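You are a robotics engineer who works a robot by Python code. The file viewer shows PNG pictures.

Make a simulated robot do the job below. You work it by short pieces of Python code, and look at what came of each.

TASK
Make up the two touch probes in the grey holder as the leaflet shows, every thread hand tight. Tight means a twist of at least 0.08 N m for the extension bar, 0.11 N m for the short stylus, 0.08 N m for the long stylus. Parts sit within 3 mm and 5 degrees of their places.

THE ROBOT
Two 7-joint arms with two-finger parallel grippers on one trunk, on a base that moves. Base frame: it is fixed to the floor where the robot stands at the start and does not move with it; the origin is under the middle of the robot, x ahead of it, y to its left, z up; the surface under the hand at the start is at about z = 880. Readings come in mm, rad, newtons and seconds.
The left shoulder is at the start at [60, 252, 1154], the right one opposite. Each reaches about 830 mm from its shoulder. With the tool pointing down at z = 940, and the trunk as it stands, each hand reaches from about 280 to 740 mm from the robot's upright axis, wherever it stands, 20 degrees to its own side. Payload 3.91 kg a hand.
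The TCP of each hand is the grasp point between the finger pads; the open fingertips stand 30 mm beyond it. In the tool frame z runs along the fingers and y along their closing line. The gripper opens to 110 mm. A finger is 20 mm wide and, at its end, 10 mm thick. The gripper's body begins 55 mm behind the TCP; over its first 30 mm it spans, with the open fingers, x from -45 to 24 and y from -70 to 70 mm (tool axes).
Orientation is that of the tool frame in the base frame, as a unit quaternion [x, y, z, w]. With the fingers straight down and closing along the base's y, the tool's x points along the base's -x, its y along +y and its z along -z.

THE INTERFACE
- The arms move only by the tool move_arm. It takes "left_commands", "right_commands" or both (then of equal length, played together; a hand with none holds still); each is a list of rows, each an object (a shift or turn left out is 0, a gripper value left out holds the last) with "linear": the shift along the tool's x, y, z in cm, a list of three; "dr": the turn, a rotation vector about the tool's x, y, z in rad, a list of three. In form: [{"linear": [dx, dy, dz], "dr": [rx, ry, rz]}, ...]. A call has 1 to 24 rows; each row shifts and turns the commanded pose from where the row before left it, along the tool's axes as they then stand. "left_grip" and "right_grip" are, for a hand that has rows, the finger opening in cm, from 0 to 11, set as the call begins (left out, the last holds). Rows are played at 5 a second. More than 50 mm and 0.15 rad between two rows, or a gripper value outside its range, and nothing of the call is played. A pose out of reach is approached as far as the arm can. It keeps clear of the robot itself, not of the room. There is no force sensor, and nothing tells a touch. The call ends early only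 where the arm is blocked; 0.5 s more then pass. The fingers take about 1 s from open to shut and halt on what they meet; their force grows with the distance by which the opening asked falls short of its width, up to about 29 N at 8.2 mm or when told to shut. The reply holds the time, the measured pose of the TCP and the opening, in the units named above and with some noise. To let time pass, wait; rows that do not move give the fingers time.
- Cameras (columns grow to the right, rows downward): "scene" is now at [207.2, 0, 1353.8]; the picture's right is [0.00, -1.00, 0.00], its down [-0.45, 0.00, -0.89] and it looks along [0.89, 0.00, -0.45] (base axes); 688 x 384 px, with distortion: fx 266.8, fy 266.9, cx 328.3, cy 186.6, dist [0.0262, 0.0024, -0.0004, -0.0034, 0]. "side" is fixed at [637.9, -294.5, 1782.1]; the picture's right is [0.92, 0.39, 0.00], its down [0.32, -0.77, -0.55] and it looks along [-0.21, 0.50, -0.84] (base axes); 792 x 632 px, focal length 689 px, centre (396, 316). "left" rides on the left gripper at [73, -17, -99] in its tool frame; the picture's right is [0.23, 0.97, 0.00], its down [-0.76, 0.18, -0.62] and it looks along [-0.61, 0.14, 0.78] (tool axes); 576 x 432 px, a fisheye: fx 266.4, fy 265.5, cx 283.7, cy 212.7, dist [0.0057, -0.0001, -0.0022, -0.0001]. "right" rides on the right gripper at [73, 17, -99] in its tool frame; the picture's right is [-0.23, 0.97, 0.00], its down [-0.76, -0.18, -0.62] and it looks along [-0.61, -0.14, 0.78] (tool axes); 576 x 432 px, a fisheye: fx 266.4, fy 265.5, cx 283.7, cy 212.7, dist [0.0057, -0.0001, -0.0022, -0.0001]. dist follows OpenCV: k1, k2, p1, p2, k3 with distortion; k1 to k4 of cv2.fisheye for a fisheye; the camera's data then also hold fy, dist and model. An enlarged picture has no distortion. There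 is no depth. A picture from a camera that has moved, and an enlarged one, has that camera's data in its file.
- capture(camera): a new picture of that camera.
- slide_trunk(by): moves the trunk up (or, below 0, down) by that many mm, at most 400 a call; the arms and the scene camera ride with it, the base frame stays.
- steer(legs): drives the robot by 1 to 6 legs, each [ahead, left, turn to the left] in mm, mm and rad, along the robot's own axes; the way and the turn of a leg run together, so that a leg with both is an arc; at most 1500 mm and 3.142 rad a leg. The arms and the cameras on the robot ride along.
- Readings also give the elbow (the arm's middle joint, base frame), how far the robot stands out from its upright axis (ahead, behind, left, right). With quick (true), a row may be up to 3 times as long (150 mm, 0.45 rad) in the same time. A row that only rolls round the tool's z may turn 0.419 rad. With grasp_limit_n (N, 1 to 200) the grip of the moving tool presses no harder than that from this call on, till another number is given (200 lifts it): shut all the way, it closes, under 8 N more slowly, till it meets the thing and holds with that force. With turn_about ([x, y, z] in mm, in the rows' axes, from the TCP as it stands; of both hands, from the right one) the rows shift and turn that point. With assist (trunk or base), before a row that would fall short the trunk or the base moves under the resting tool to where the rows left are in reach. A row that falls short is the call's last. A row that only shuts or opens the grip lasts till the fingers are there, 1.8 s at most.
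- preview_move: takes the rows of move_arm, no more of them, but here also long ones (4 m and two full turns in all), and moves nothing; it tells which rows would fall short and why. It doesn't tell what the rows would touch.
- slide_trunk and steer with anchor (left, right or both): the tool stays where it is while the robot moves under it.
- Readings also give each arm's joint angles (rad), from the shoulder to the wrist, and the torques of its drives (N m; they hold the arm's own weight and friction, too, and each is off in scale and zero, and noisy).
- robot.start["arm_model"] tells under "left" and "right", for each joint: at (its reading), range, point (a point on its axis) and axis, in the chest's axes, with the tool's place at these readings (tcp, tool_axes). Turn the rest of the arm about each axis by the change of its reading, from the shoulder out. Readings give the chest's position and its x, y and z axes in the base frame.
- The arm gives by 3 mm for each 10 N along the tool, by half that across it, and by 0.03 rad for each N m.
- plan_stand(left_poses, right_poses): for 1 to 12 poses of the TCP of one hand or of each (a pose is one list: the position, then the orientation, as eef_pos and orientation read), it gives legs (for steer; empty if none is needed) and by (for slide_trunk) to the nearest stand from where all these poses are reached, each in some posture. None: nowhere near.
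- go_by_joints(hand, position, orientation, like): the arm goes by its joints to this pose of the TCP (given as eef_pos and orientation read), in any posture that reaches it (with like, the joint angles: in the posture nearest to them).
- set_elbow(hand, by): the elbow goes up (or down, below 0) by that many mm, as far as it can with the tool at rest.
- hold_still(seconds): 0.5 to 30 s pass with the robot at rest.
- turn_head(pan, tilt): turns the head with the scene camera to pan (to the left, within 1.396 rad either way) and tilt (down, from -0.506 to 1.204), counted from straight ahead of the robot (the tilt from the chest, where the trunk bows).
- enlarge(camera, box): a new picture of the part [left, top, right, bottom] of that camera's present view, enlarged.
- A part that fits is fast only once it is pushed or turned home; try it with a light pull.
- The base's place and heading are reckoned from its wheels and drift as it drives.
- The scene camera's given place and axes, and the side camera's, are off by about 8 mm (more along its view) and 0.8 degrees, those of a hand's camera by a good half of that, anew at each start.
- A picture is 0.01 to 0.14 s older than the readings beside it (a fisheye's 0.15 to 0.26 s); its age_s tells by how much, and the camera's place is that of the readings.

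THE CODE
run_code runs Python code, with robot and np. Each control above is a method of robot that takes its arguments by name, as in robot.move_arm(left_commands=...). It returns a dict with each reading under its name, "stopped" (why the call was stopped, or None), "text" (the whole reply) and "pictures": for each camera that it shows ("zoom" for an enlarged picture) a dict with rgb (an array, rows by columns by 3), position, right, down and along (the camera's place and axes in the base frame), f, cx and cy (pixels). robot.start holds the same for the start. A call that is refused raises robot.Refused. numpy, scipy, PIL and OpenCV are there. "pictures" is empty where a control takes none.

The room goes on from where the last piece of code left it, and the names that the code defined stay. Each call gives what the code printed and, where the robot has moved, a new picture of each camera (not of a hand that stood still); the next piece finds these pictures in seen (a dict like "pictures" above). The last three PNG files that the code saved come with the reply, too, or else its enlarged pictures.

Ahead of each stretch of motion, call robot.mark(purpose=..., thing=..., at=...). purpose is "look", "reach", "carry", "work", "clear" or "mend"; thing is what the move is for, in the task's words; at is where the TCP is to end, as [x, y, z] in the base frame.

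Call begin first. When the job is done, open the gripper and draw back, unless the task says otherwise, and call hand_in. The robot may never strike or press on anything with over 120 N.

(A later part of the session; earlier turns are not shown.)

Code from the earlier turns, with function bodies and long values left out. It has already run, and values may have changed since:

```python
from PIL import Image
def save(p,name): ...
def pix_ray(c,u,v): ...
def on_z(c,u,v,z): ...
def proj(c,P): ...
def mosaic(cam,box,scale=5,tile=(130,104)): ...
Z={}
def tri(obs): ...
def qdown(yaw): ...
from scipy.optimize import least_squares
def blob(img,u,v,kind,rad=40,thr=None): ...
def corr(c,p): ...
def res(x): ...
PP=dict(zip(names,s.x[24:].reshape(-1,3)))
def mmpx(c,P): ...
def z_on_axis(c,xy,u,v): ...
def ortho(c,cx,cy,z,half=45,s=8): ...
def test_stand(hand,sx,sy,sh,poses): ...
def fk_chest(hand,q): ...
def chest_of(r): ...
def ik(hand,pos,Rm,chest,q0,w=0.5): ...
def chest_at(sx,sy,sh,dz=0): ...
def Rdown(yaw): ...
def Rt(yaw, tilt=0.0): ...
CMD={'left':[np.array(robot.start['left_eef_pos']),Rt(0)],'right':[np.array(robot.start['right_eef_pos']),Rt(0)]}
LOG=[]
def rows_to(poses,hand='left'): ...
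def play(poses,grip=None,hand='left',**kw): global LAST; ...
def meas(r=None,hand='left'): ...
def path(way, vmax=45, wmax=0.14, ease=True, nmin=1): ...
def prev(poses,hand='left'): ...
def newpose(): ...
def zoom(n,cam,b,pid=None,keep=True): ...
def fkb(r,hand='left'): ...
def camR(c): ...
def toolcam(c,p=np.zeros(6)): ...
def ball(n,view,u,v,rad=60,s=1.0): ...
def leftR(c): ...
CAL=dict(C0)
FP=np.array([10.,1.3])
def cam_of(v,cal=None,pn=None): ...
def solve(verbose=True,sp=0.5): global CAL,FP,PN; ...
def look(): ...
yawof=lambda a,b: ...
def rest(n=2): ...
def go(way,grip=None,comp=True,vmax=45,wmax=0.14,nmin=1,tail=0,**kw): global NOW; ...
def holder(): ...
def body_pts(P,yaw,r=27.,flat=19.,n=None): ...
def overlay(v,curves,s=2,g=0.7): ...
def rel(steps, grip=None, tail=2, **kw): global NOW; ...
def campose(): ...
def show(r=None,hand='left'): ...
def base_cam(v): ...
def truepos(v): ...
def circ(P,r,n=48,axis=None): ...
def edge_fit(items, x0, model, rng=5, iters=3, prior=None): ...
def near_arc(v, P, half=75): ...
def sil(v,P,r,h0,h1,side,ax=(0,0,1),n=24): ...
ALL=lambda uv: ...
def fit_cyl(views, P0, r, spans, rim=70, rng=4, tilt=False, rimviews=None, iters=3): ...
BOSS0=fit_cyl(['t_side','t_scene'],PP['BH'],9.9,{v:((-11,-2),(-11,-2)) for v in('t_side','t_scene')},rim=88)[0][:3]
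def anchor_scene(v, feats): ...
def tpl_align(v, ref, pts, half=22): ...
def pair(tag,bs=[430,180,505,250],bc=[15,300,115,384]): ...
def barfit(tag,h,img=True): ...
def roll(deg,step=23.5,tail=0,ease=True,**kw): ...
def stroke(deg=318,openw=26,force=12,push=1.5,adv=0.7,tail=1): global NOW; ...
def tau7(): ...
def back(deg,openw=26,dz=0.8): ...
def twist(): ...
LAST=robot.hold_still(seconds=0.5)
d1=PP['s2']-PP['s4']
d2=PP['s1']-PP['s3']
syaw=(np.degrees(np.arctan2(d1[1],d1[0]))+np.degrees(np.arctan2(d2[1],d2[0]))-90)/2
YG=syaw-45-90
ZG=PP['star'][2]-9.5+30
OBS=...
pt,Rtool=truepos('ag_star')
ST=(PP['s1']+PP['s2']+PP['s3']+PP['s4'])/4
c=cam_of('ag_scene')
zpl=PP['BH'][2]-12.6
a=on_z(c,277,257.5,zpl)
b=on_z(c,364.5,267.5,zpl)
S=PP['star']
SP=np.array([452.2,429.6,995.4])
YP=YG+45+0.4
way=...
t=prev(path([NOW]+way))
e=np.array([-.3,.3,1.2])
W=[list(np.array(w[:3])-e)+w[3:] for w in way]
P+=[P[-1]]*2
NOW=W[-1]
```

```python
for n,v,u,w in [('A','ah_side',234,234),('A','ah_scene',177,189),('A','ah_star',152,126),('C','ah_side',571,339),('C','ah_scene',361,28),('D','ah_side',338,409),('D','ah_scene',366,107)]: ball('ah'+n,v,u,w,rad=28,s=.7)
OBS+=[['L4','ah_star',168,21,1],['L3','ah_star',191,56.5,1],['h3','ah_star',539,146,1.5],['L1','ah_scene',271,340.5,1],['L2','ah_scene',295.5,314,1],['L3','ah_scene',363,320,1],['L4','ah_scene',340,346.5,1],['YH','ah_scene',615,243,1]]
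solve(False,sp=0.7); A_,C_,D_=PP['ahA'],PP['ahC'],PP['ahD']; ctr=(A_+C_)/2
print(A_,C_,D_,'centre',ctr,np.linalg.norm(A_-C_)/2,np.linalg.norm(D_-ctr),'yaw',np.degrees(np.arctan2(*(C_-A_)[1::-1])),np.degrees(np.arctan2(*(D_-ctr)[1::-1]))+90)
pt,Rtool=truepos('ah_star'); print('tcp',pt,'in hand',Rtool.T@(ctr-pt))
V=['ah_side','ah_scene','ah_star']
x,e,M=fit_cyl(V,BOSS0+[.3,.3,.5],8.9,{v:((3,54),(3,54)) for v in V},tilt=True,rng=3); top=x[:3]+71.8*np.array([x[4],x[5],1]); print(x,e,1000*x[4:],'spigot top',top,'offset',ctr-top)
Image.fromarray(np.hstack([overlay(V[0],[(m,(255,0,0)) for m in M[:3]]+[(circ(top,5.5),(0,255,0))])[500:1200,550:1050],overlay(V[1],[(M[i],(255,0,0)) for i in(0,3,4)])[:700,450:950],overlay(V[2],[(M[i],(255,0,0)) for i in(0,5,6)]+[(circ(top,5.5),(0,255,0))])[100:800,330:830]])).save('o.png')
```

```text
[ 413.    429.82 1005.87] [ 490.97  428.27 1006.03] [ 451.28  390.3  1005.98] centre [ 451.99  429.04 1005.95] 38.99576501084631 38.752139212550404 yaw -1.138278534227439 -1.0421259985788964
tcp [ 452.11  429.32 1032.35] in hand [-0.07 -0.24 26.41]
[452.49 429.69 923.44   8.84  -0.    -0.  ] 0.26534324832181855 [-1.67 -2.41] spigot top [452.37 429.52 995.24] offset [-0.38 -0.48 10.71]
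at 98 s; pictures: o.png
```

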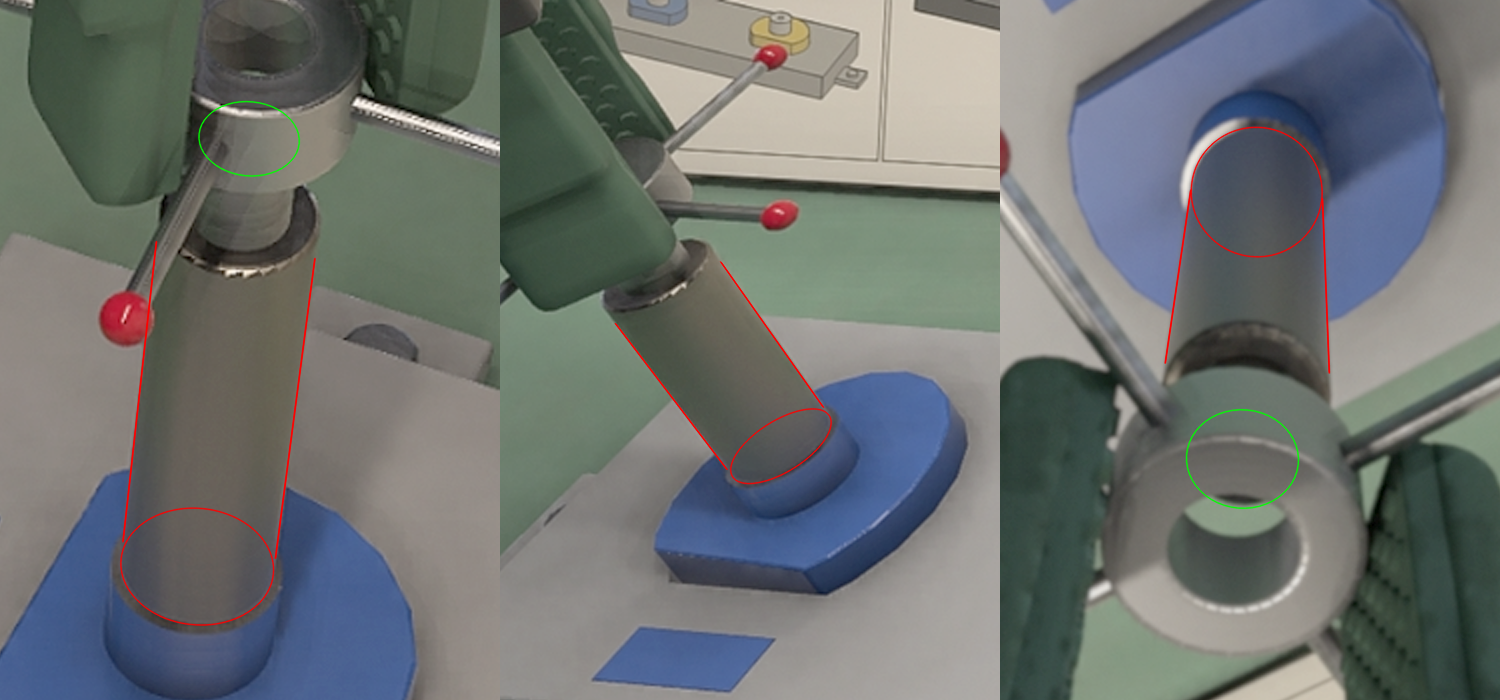

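```python
SPT=top.copy()
def starpose(tag,zc,show_=True,yaw0=-1.1):
    look(); zoom(tag+'_side','side',[425,150,510,240],keep=False); zoom(tag+'_scene','scene',[0,275,110,384],keep=False); tpl_align(tag+'_scene','ah_scene',['L1','L2','L3','L4','Y1','Y2'])
    obs=[]
    for v in(tag+'_side',tag+'_scene'):
        c=cam_of(v)
        for k in range(4):
            a=np.radians(yaw0+90*k); uv=proj(c,[SPT[0]+39*np.cos(a),SPT[1]+39*np.sin(a),zc])[0]
            try:
                u,w,d=blob(Z[v]['rgb'],*uv,'red',rad=36); e=c['f']*6/np.linalg.norm(c['position']-SPT)
                if d[0]>.8*e and np.hypot(u-uv[0],w-uv[1])<24: obs.append((c,k,u,w,v))
            except Exception: pass
    def f(x): return np.concatenate([proj(c,[x[0]+38.95*np.cos(np.radians(x[3]+90*k)),x[1]+38.95*np.sin(np.radians(x[3]+90*k)),x[2]])[0]-[u,w] for c,k,u,w,v in obs])
    s=least_squares(f,[SPT[0],SPT[1],zc,yaw0],loss='soft_l1')
    print('star',s.x,'balls',[(o[4][-4:],o[1]) for o in obs],'res',np.abs(s.fun).max().round(1))
    if show_: Image.fromarray(np.hstack([Z[tag+'_side']['rgb'][120:632,180:700],np.pad(Z[tag+'_scene']['rgb'][:,100:600],((0,130),(0,0),(0,0)))])).save('o.png')
    return s.x
rel([(.3,.6,-1.5),(.3,.65,-3.5),(.3,.65,-6),(.3,.65,-8.5)],tail=1); show(); x=starpose('ai',997.6)
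if x[2]<998.6:
    rel([(0,0,-3),(0,0,-6),(0,0,-8),(0,0,-9.6)],tail=1); show(); x=starpose('aj',989)
```

```text
t 99.2 pos [ 453.   429.9 1023.9] err [ 0.2  -0.05  0.6 ] camerr [-2.68 -1.    0.93] rot mrad [-2.74 -0.32 -2.44] gap 24.1 
  q [2.128, 1.297, -1.534, 1.841, 1.646, -1.705, -0.251] tau [11.69, -0.85, 7.31, -0.41, 0.08, 0.16, -0.18]
star [452.02 429.35 997.47  -0.86] balls [('side', 0), ('side', 2), ('side', 3), ('cene', 0), ('cene', 1), ('cene', 2), ('cene', 3)] res 3.5
t 100.3 pos [ 452.7  430.3 1016.3] err [-0.1   0.35  2.6 ] camerr [-0.84 -0.49  1.2 ] rot mrad [-2.79 -3.02 -0.69] gap 24.1 
  q [2.11, 1.299, -1.539, 1.847, 1.634, -1.686, -0.253] tau [9.69, -1.42, 6.26, -0.3, 0.1, 0.18, -0.23]
star [452.33 429.27 989.52  -0.85] balls [('side', 0), ('side', 2), ('side', 3), ('cene', 0), ('cene', 1), ('cene', 2), ('cene', 3)] res 3.3
at 100 s; pictures: scene, left, side, o.png
```

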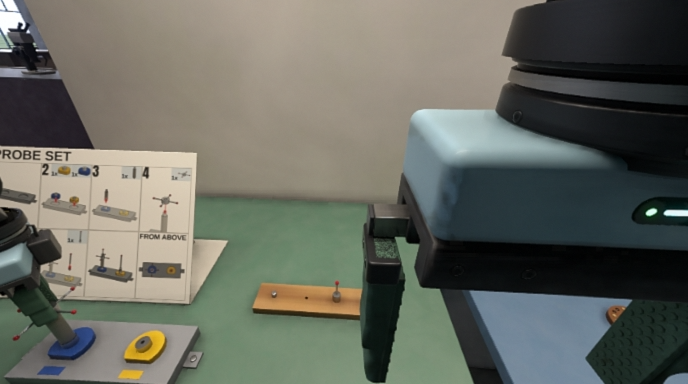

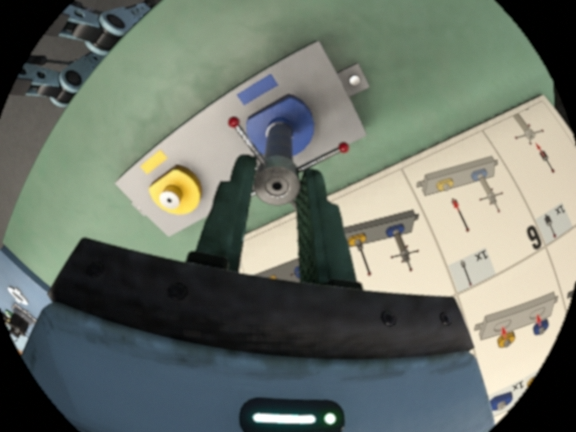

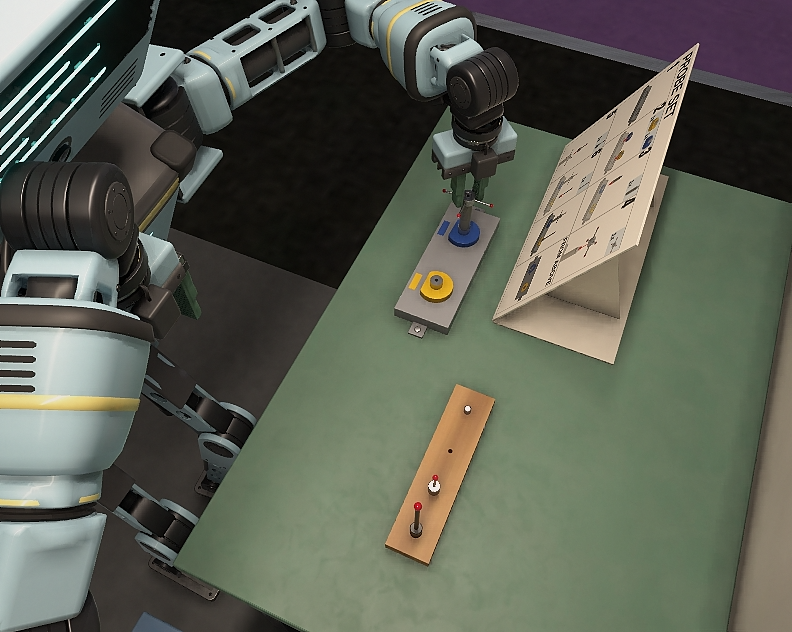

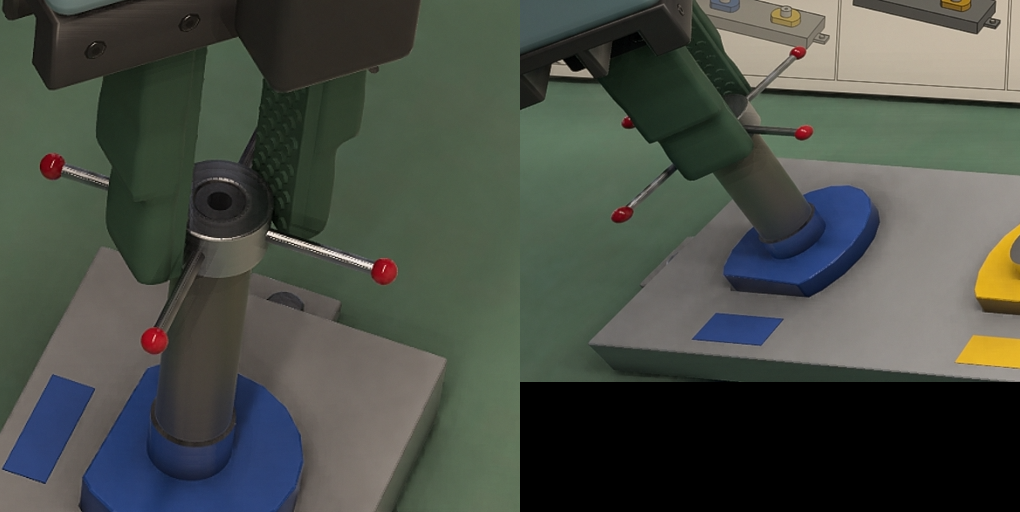

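```python
SS=PP['short']; zr=PP['r1'][2]; print(SS,zr,PP['long'])
ZS=zr+2.6+30; YG=-91.3
robot.mark(purpose='clear',thing='star stylus',at=[452,429,1050])
rel([(0,0,1.2),(0,0,4)],grip=33,tail=0)
way=[[452.5,429.5,1042,YP,0],[460,405,1062,YP-4,0],[520,200,1050,-75,0],[559,25,1005,YG+1,0],[SS[0],SS[1]+.5,975,YG,0],[SS[0],SS[1],950,YG,0],[SS[0],SS[1],ZS,YG,0]]
t=prev(path([NOW]+way)); print(t); assert 'every row' in t
robot.mark(purpose='reach',thing='short stylus',at=[float(SS[0]),float(SS[1]),float(ZS)])
e=np.array([.2,.3,2.0]); W=[list(np.array(w[:3])-e)+w[3:] for w in way]
P=path([NOW]+W[:5],vmax=44); P+=[(np.array([W[-1][0],W[-1][1],z]),Rt(YG)) for z in(957,942,931,W[-1][2],W[-1][2],W[-1][2])]
play(P); NOW=W[-1]; show()
look(); zoom('ak_short','left',[215,125,345,275]); print(proj(cam_of('ak_short'),[PP['short']])); zoom('ak_side','side',[390,440,490,540]); zoom('ak_scene','scene',[0,275,110,384])
```

```text
[561.87   7.55 942.5 ] 894.8314355570416 [560.37 -52.36 999.7 ]
every row is in reach
t 104.9 pos [562.4   7.9 927.5] err [0.73 0.65 2.07] camerr [-0.74  0.61  2.06] rot mrad [ 0.08 -0.01  1.26] gap 33.2 
  q [1.948, 0.127, -1.607, 1.208, 1.534, -1.51, -0.51] tau [20.27, 0.03, 6.56, -0.02, 0.13, 0.1, -0.16]
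[[269.85 422.15]]
at 105 s; pictures: scene, left, side, ak_short.png, ak_side.png, ak_scene.png
```

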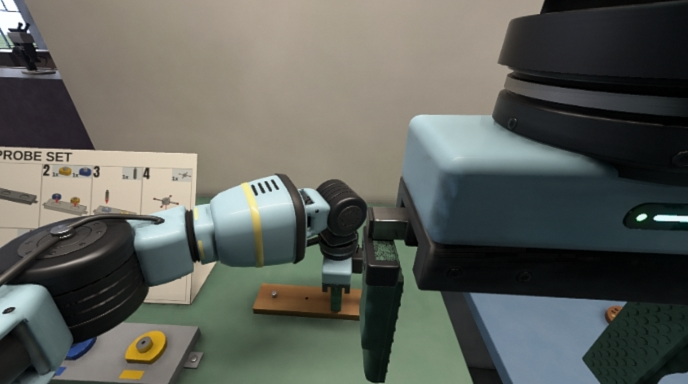

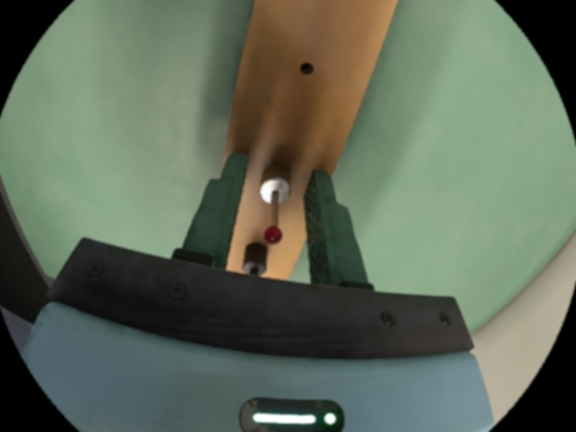

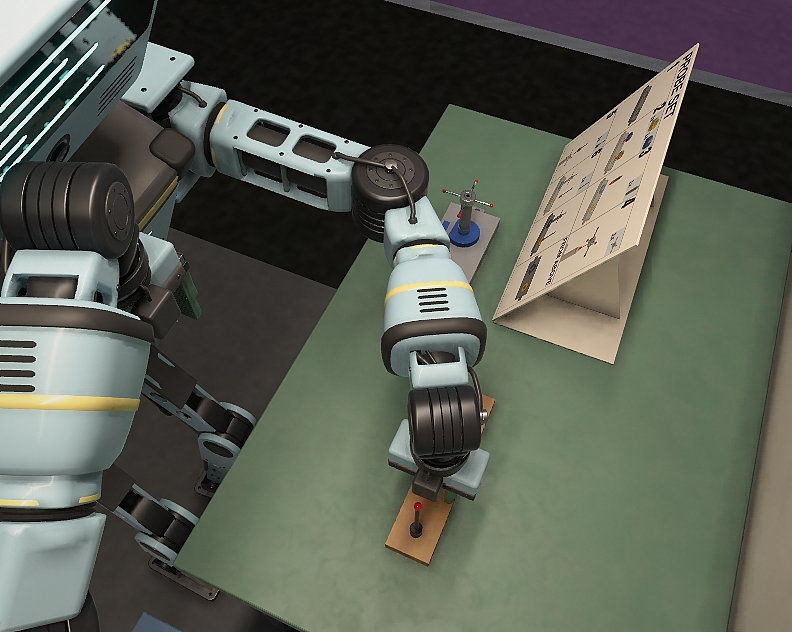

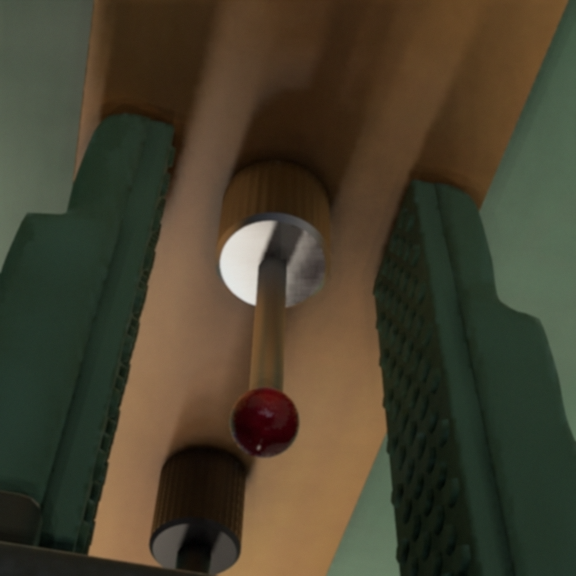

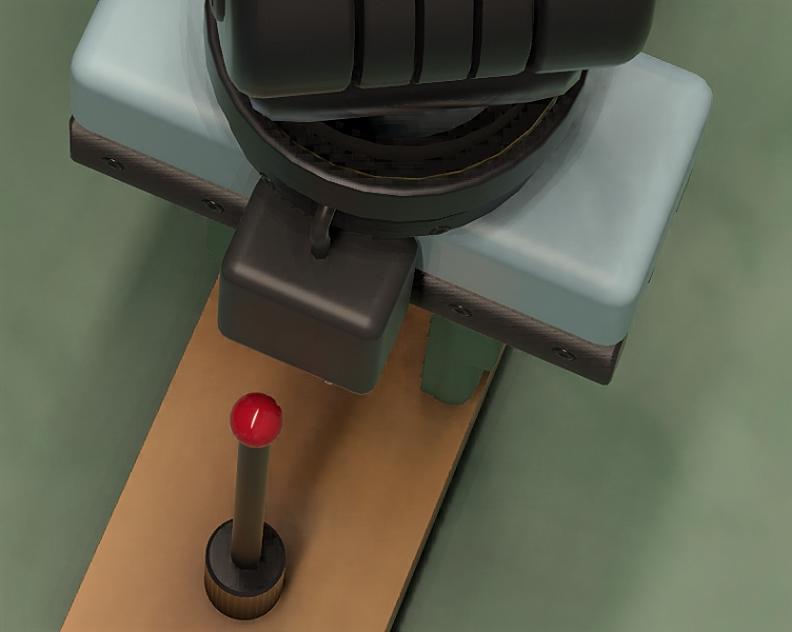

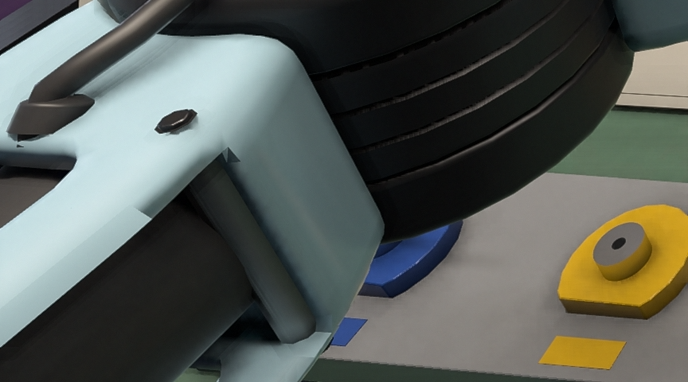

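```python
OBS.append(['short','ak_short',265,422.5,1.]); zoom('ak_sd','side',[435,170,505,230]); 
solve(False,sp=0.7); pt,Rtool=truepos('ak_short'); print('true-cmd',pt-CMD['left'][0],'ball',PP['short'],Rtool.T@(PP['short']-pt))
S=PP['short']; zr=PP['r1'][2]
Image.fromarray(overlay('ak_short',[(circ([S[0],S[1],zr+16],8),(255,0,0)),(circ([S[0],S[1],zr+.4],8),(0,255,0))],3)[400:1450,550:1100]).save('o.png')
c=cam_of('ak_sd'); print(proj(c,SPT))
```

```text
true-cmd [0.55 0.72 2.04] ball [561.77   7.54 942.56] [ -0.44  -0.45 -15.09]
[[374.34 267.75]]
at 105 s; pictures: ak_sd.png, o.png
```

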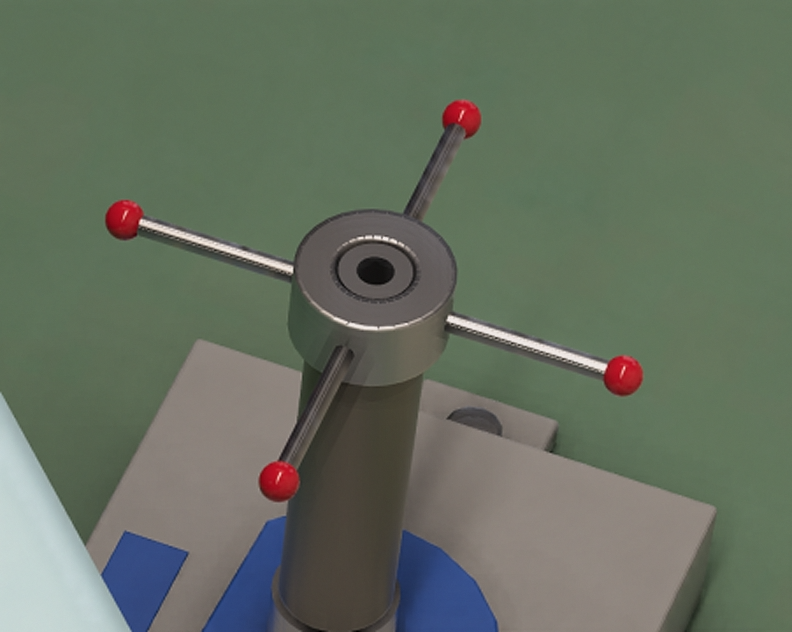

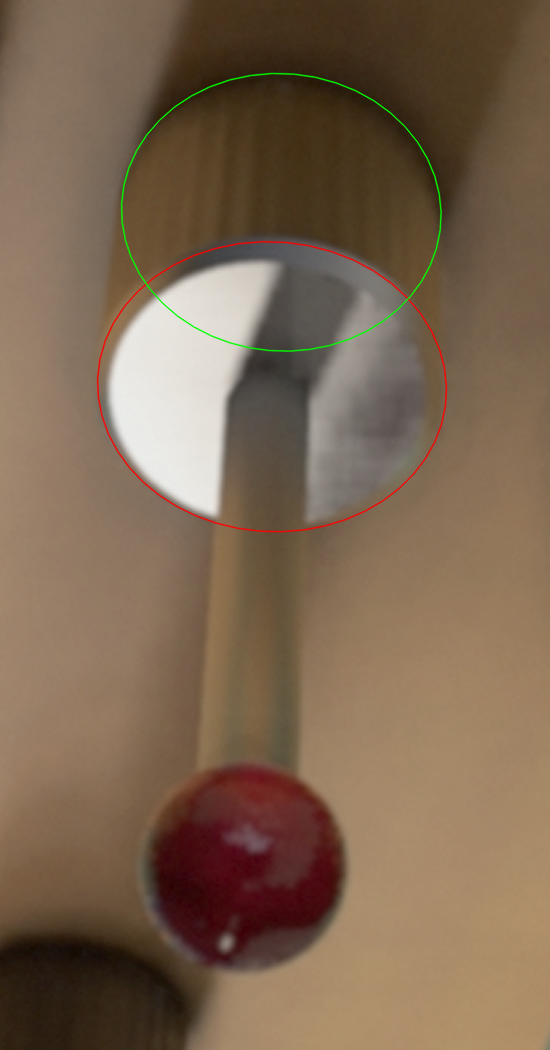

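```python
rel([(-.45,-.45,0)],grip=0,tail=2,grasp_limit_n=16); print(LAST['left_finger_gap']); assert 13.5<LAST['left_finger_gap']<17.5
e=np.array([-.3,0,.6])
way=[[NOW[0],NOW[1]+3,968,YG,0],[548,70,1020,-50,0],[505,250,1066,35,0],[460,405,1064,108,0],[SPT[0],SPT[1]-1,1048,124,0],[SPT[0],SPT[1],1039,126,0]]
W=[list(np.array(w[:3])-e)+w[3:] for w in way]
P=[(np.array(NOW[:3])+[0,0,dz],Rt(YG)) for dz in(5,15)]+path([[NOW[0],NOW[1],NOW[2]+15,YG,0]]+W,vmax=40,wmax=.147); P+=[P[-1]]*2
t=prev(P); print(len(P),t); assert 'every row' in t
robot.mark(purpose='carry',thing='short stylus',at=[float(SPT[0]),float(SPT[1]),1031])
play(P); NOW=W[-1]; show()
look(); zoom('al_h','left',[190,90,370,270]); zoom('al_side','side',[435,160,505,220]); zoom('al_scene','scene',[0,275,110,384]); tpl_align('al_scene','ah_scene',['L1','L2','L3','L4','Y1','Y2'])
```

```text
15.0
32 every row is in reach
t 113.4 pos [ 453.1  430.  1038.8] err [0.43 0.48 0.4 ] camerr [-0.06  1.11  1.22] rot mrad [5.82 0.6  5.46] gap 15.0 
  q [2.224, 1.285, -1.618, 1.831, 1.67, -1.716, 2.756] tau [12.12, -3.26, 7.3, -0.56, 0.13, 0.04, -0.26]
at 113 s; pictures: scene, left, side, al_h.png, al_side.png, al_scene.png
```

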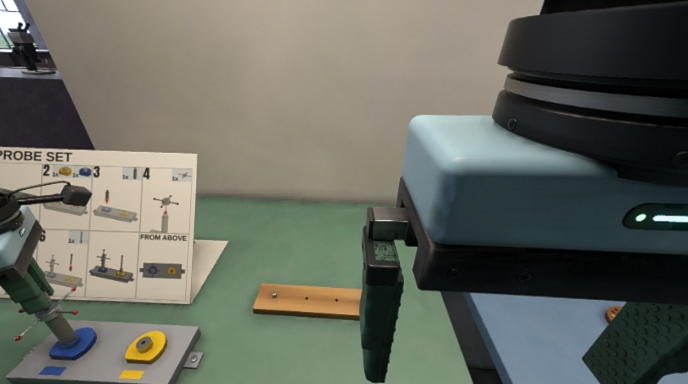

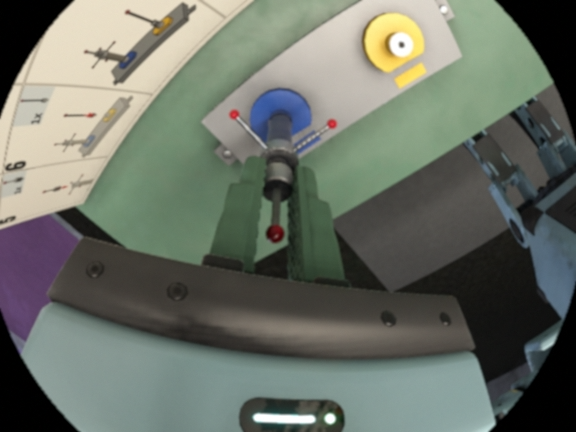

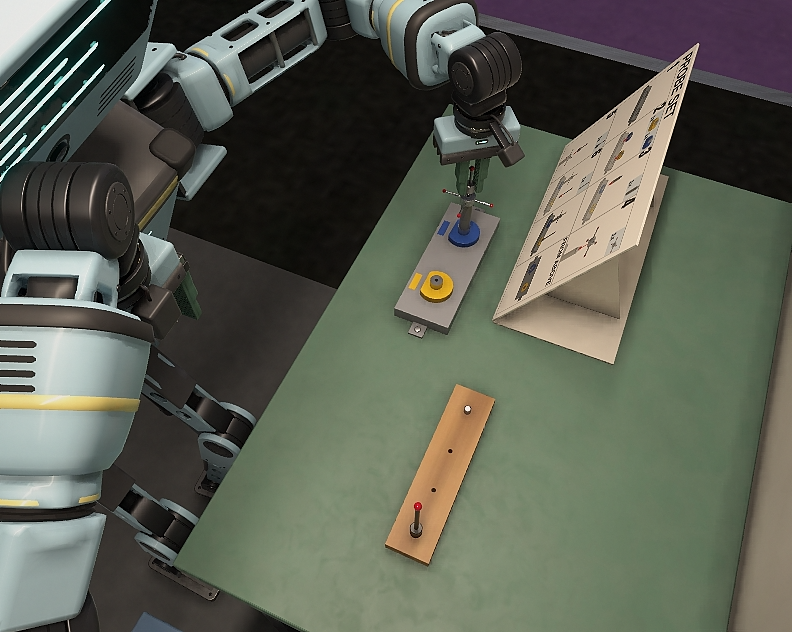

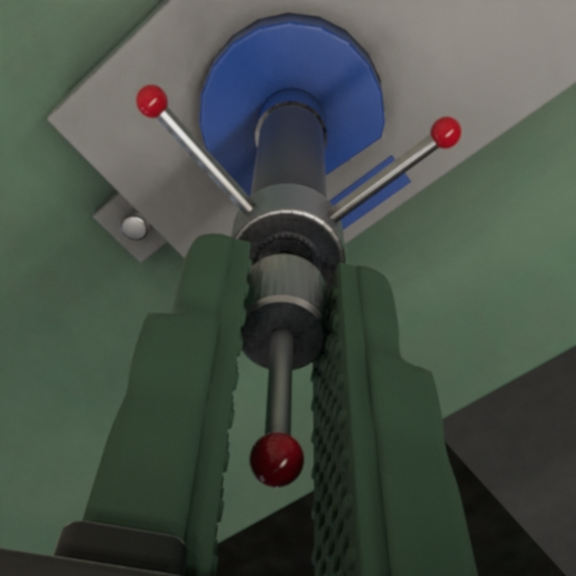

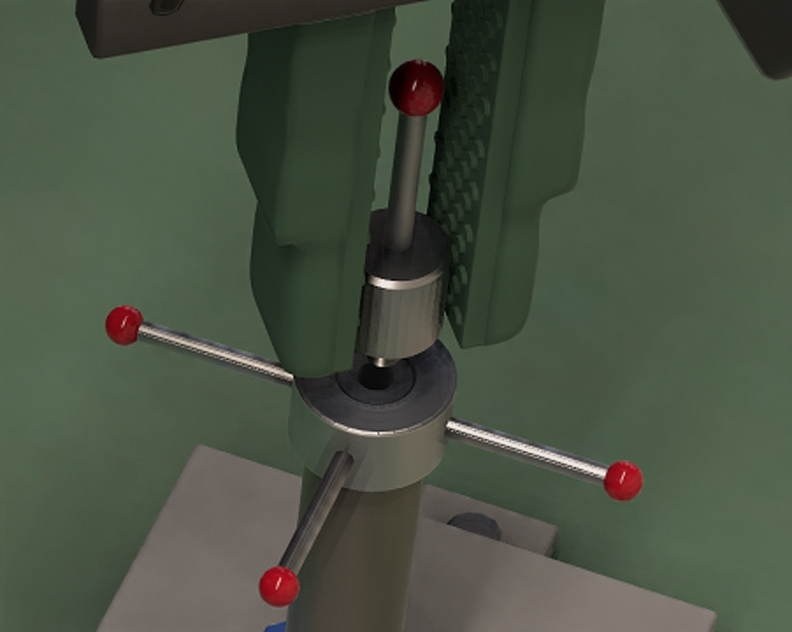

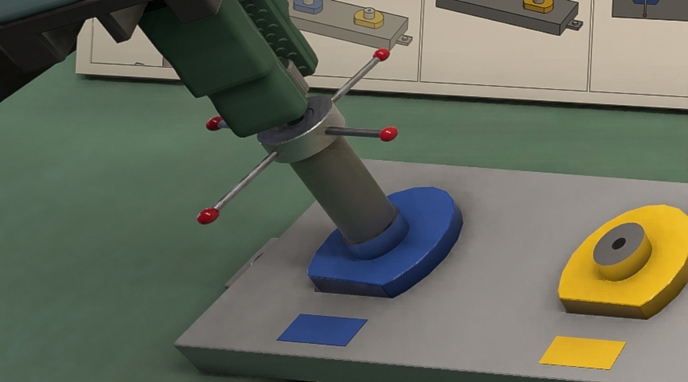

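```python
for n,v,u,w in [('A','al_side',124,325),('A','al_scene',208,216),('C','al_side',623,481),('C','al_scene',382,55),('C','al_h',152,101),('D','al_side',279,586),('D','al_scene',389,134),('D','al_h',446,132)]: ball('t'+n,v,u,w,rad=30,s=.7)
OBS=[o for o in OBS if not(o[0]=='SP' and o[1]=='ae2')]
OBS+=[['SP','ak_sd',375.3,270.5,1],['h3','al_h',47,119,1.5],['L3','al_h',393,155,1.5],['L4','al_h',410,181,1.5],['L1','al_scene',276.5,340.5,1],['L2','al_scene',300.5,314.5,1],['L3','al_scene',368,320,1],['L4','al_scene',344.5,346.5,1],['YH','al_scene',618.5,243.5,1]]
solve(False,sp=0.7); pt,Rtool=truepos('al_h'); ctr=(PP['tA']+PP['tC'])/2
print('true-cmd',pt-CMD['left'][0],'SP',PP['SP'],'star ctr',ctr,'SPT',SPT)
tc=toolcam(Z['al_h'],CAL['left']); inb=on_z(tc,277,460,-15.1); print('ball in hand',inb,'world',pt+Rtool@inb,'tri',tri([(cam_of('al_h'),277,460),(cam_of('al_side'),416,87.5)]))
bw=pt+Rtool@inb; kb=bw+Rtool@[0,0,47.7]; tip=kb+Rtool@[0,0,7.5]; print('knurl bottom',kb,'tip',tip,'offset',tip-PP['SP'])
cur=[(circ(kb+[0,0,.5],8),(255,0,0)),(circ(kb+[0,0,15.5],8),(255,0,0)),(circ(tip,2),(255,255,0)),(circ(PP['SP'],2.75),(0,255,0)),(circ(bw,.5),(0,255,255))]
Image.fromarray(np.hstack([overlay('al_side',cur)[100:900,550:1000],overlay('al_h',cur,2.5)[450:1250,480:930]])).save('o.png')
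```

```text
true-cmd [ 0.05 -0.08  0.4 ] SP [452.59 429.75 994.7 ] star ctr [452.59 429.27 989.7 ] SPT [452.37 429.52 995.24]
ball in hand [  0.51   0.14 -15.1 ] world [ 452.91  428.87 1053.9 ] tri (array([ 453.62,  428.2 , 1054.82]), [0.1, 0.1])
knurl bottom [ 452.89  429.12 1006.2 ] tip [452.88 429.16 998.7 ] offset [ 0.29 -0.59  4.  ]
at 113 s; pictures: o.png
```

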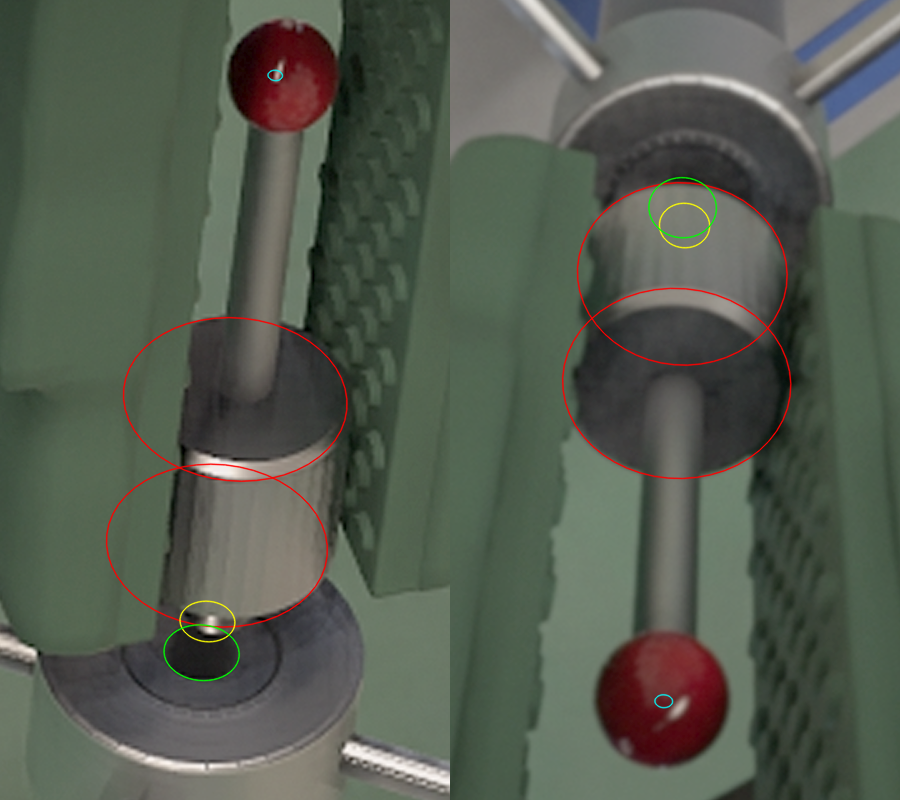

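```python
zoom('al_sc2','scene',[28,278,76,326],keep=False)
ax=-Rtool[:,2]; cur=[]
for d,col in(([0,0,0],(255,0,0)),([.7,-.7,.9],(0,255,0))):
    cur+=[(circ(kb+d+ax*.5,7.9),col),(sil('al_sc2',kb+d,7.9,.5,15.5,1,ax),col),(sil('al_sc2',kb+d,7.9,.5,15.5,-1,ax),col)]
cur+=[(circ(PP['SP'],2.75),(255,255,0)),(circ([ctr[0],ctr[1],995.3],11.9),(0,255,255))]
Image.fromarray(overlay('al_sc2',cur,4,g=.5)[300:1400,900:2000]).save('o.png')
```

```text
at 113 s; pictures: o.png
```

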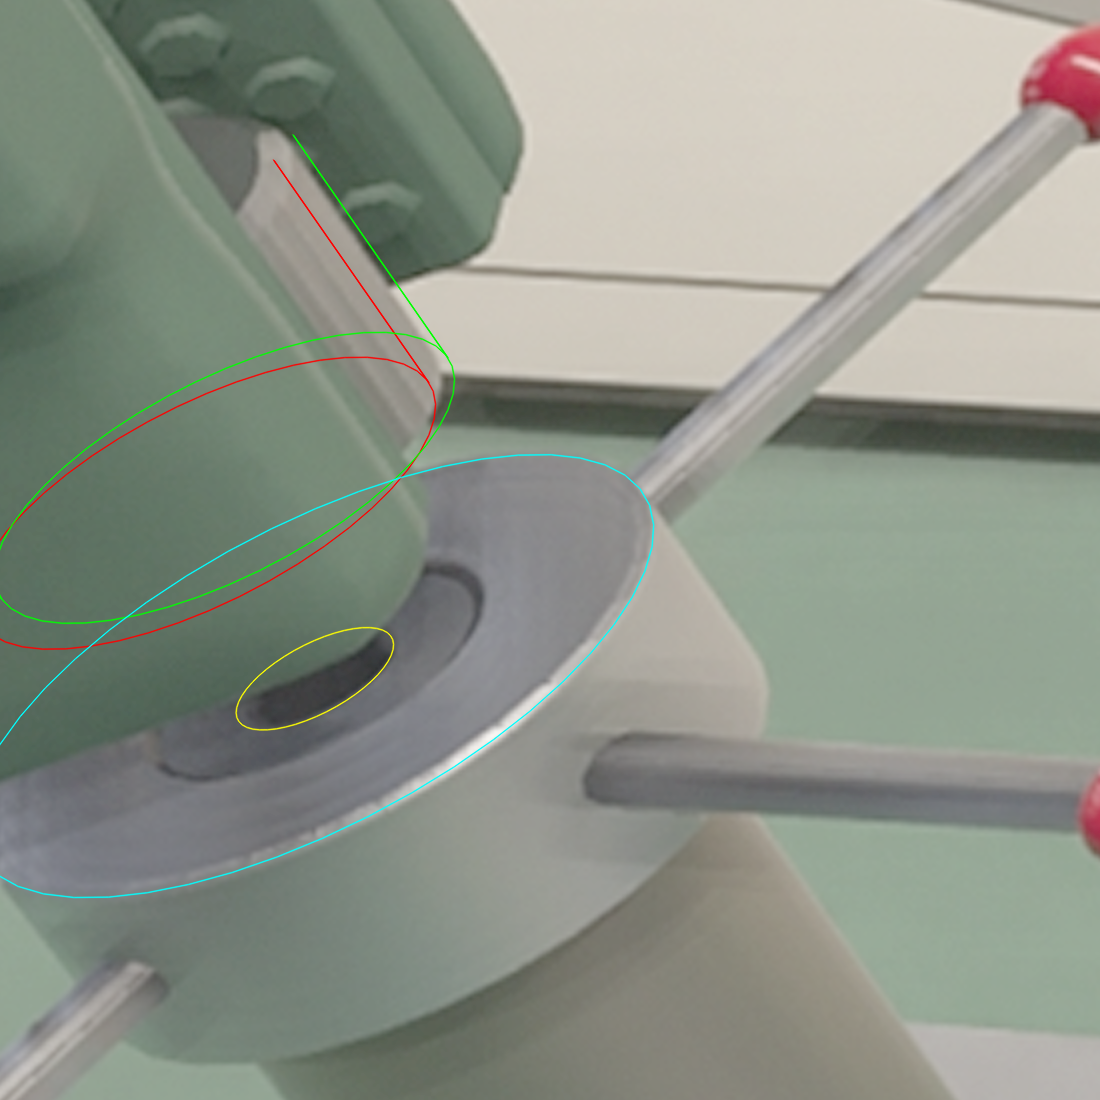

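```python
SH=np.array([452.62,429.5,994.8])
def shortfit(tag,guess,draw=True):
    look(); zoom(tag+'_side','side',[435,160,505,220],keep=False); zoom(tag+'_scene','scene',[0,275,110,384],keep=False); tpl_align(tag+'_scene','al_scene',['L1','L2','L3','L4','Y1','Y2']); zoom(tag+'_sc2','scene',[28,278,76,326],keep=False); zoom(tag+'_h','left',[190,90,370,270],keep=False)
    k=np.array(guess,float); vs,vc=tag+'_side',tag+'_sc2'
    def model(x): return [circ(x[:3]+[0,0,.5],7.85,96),sil(vs,x[:3],7.95,1.5,14,1),sil(vc,x[:3],7.95,1.5,14,1),sil(vs,x[:3],2,18,42,1),sil(vs,x[:3],2,18,42,-1)]
    x,e,n=edge_fit([(vs,0,lambda uv,m=near_arc(vs,k,30):m(uv)),(vs,1,ALL),(vc,2,ALL),(vs,3,ALL),(vs,4,ALL)],k,model,rng=4)
    print('knurl bottom - hole',x-SH,round(e,2))
    if draw:
        M=model(x); r_=(255,0,0); g=[(circ(SH,2.75),(255,255,0))]
        Image.fromarray(np.hstack([overlay(vs,[(M[i],r_) for i in(0,1,3,4)]+g)[150:950,500:1050],overlay(vc,[(M[i],r_) for i in(0,2)]+g,3,g=.5)[250:1050,750:1450]])).save('o.png')
    return x
rel([(-.7,.85,-1.2),(-.7,.9,-2.4),(-.7,.9,-3.4)]); show(); kx=shortfit('am',SH+[0,0,8.8])
```

```text
t 114.5 pos [ 451.   429.5 1035.7] err [-0.97 -0.92  0.7 ] camerr [-0.75 -1.24  1.89] rot mrad [ 4.05 -0.21  4.95] gap 15.0 
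  q [2.218, 1.288, -1.618, 1.834, 1.667, -1.71, 2.754] tau [11.35, -2.2, 7.3, -1.22, 0.09, 0.09, -0.21]
knurl bottom - hole [-0.01 -0.38  9.9 ] 0.24
at 115 s; pictures: scene, side, o.png
```

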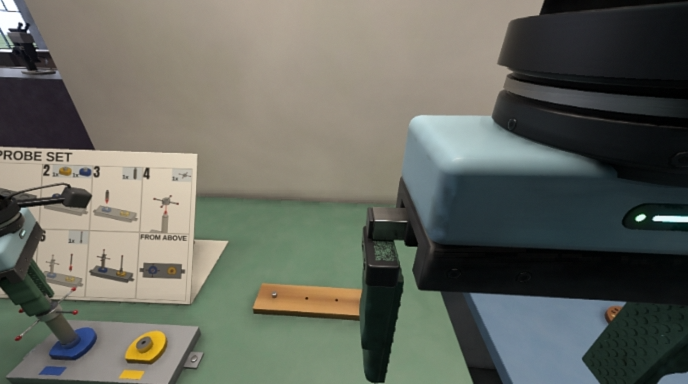

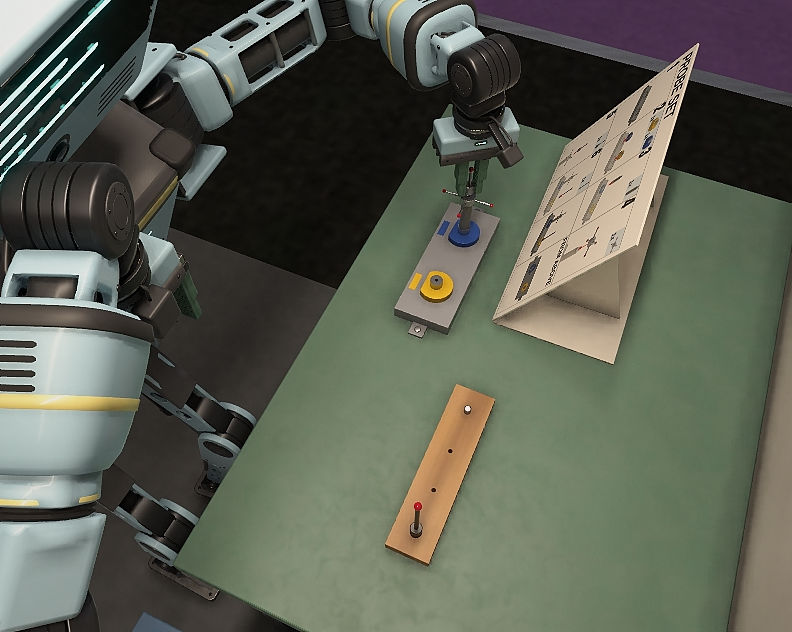

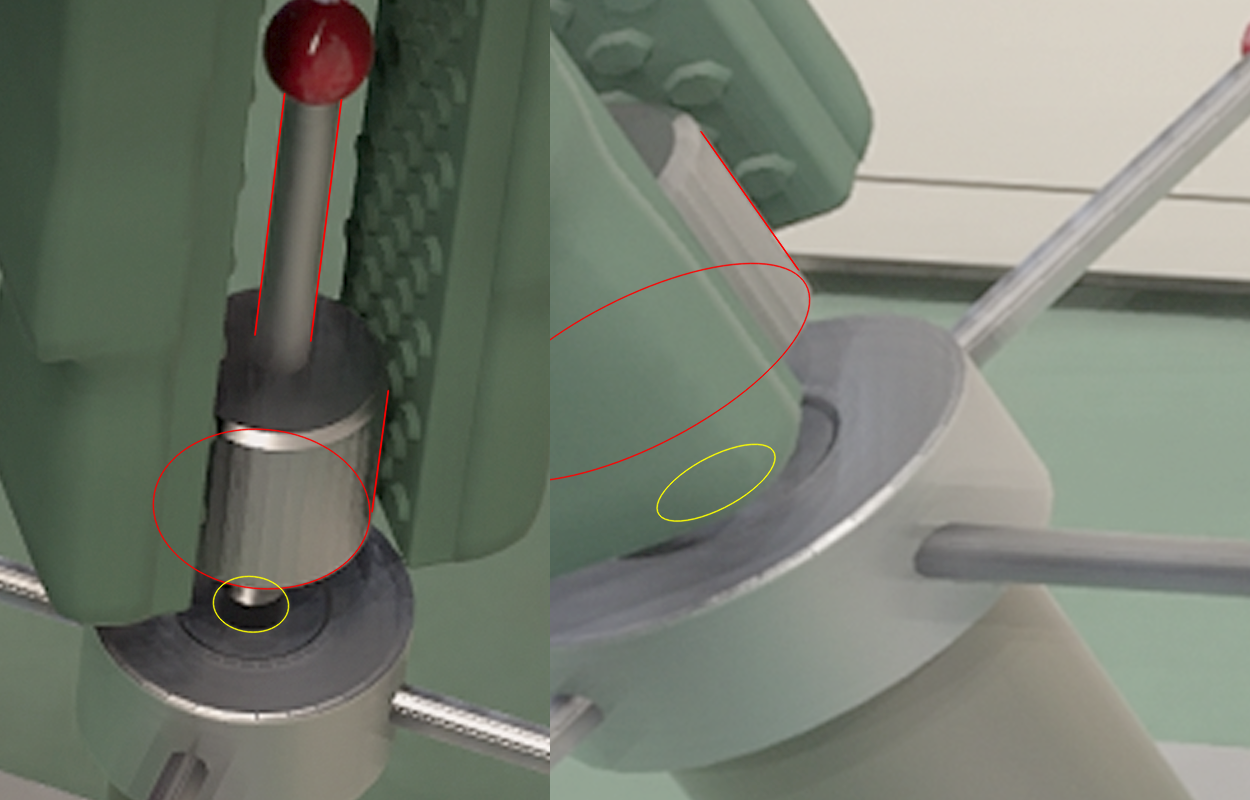

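```python
robot.mark(purpose='work',thing='short stylus',at=[452.5,429.5,1027])
rel([(0,.4,-1.2),(0,.5,-2.8),(0,.5,-4.6),(0,.5,-6.2),(0,.5,-7.5)]); show(); kx=shortfit('an',SH+[0,0,4.0])
```

```text
t 116.0 pos [ 451.9  430.7 1030.2] err [-0.07 -0.22  2.7 ] camerr [0.61 0.26 2.4 ] rot mrad [ 5.02 -0.81  4.95] gap 15.0 
  q [2.204, 1.293, -1.62, 1.84, 1.658, -1.696, 2.752] tau [9.97, -1.86, 5.92, -0.41, 0.22, 0.1, -0.24]
knurl bottom - hole [-0.36  0.01  4.09] 0.25
at 116 s; pictures: scene, left, side, o.png
```

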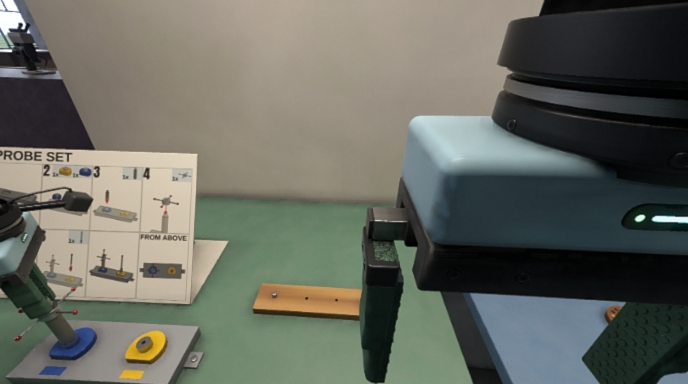

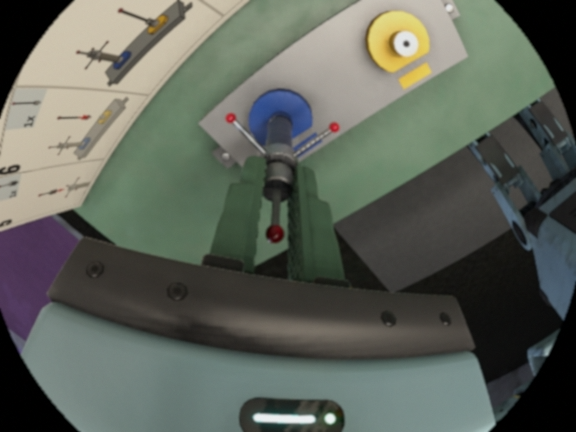

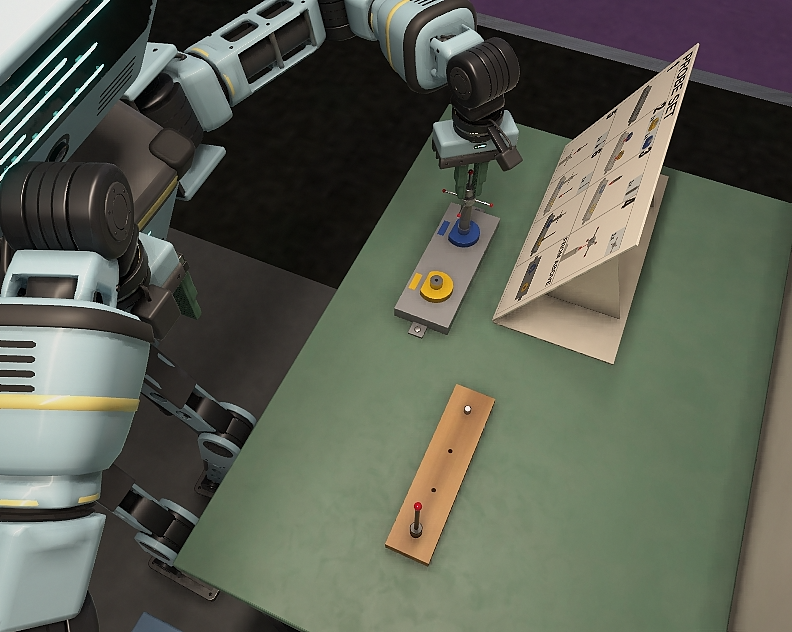

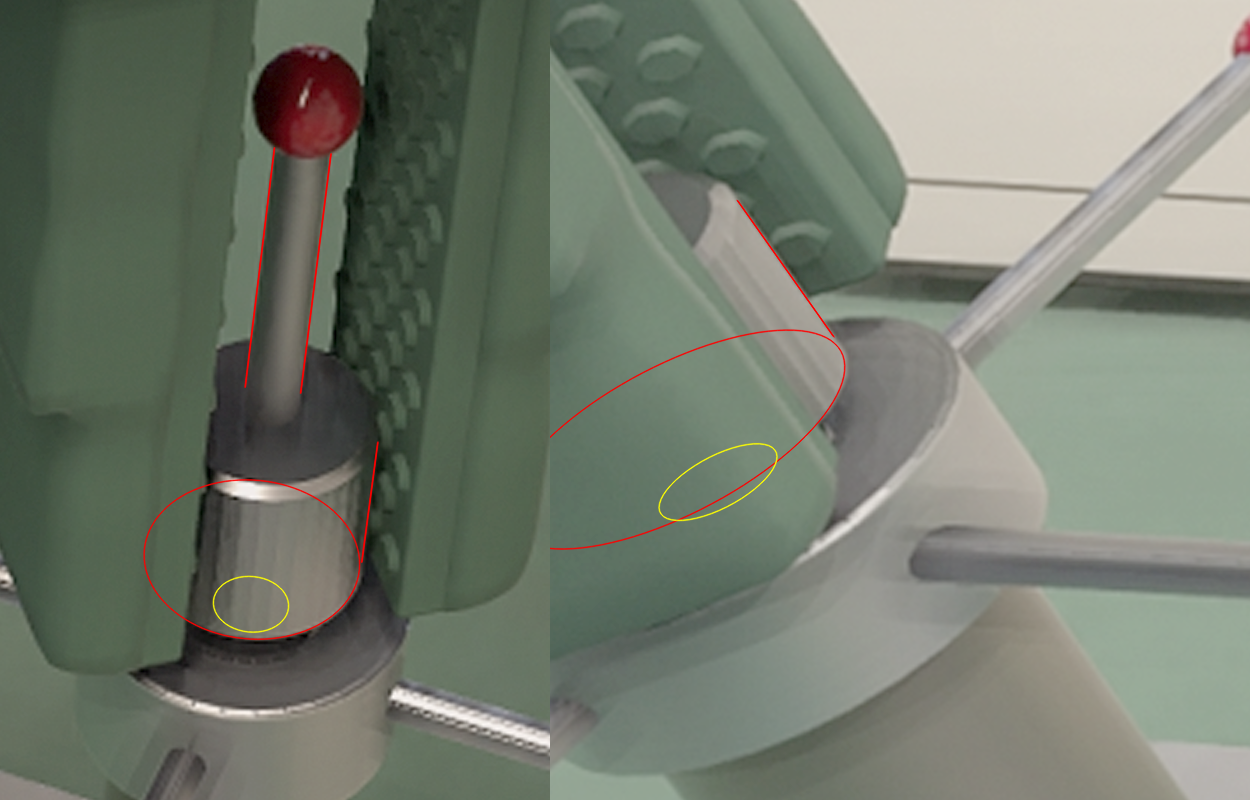

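```python
def roll_about(deg,a,step=23.5,tail=1):
    global NOW,LAST
    n=int(np.ceil(abs(deg)/step+1)); w=np.ones(n); w[0]=w[-1]=.5; d=list(w/w.sum()*deg)+[0]*tail
    r=robot.move_arm(left_commands=[dict(dr=[0,0,float(-np.radians(x))]) for x in d],turn_about=list(map(float,a)))
    p,R=CMD['left']; R2=Rt(NOW[3]+deg); p2=p+R@a-R2@a; CMD['left']=[p2,R2]; NOW=[*p2,NOW[3]+deg,0]; LAST=r
    LOG.append(({k:v for k,v in r.items() if k!='pictures'},p2.copy(),R2.copy())); print(r['stopped'])
roll_about(-318,np.array([1.0,0,0])); show(); x=starpose('ao',989.6); zoom('ao_h','left',[215,110,345,260])
```

```text
None
t 119.4 pos [ 451.9  430.2 1029. ] err [ 0.32 -0.12  1.5 ] camerr [-0.01 -0.18  1.59] rot mrad [ 2.87 -0.04 -0.11] gap 15.0 
  q [2.192, 1.295, -1.593, 1.843, 1.658, -1.705, -2.796] tau [9.6, -2.42, 5.9, -0.33, 0.46, -0.15, -0.2]
star [452.1  429.01 990.08  -0.73] balls [('side', 0), ('side', 2), ('side', 3), ('cene', 0), ('cene', 1), ('cene', 2), ('cene', 3)] res 1.7
at 119 s; pictures: scene, left, side, o.png, ao_h.png
```

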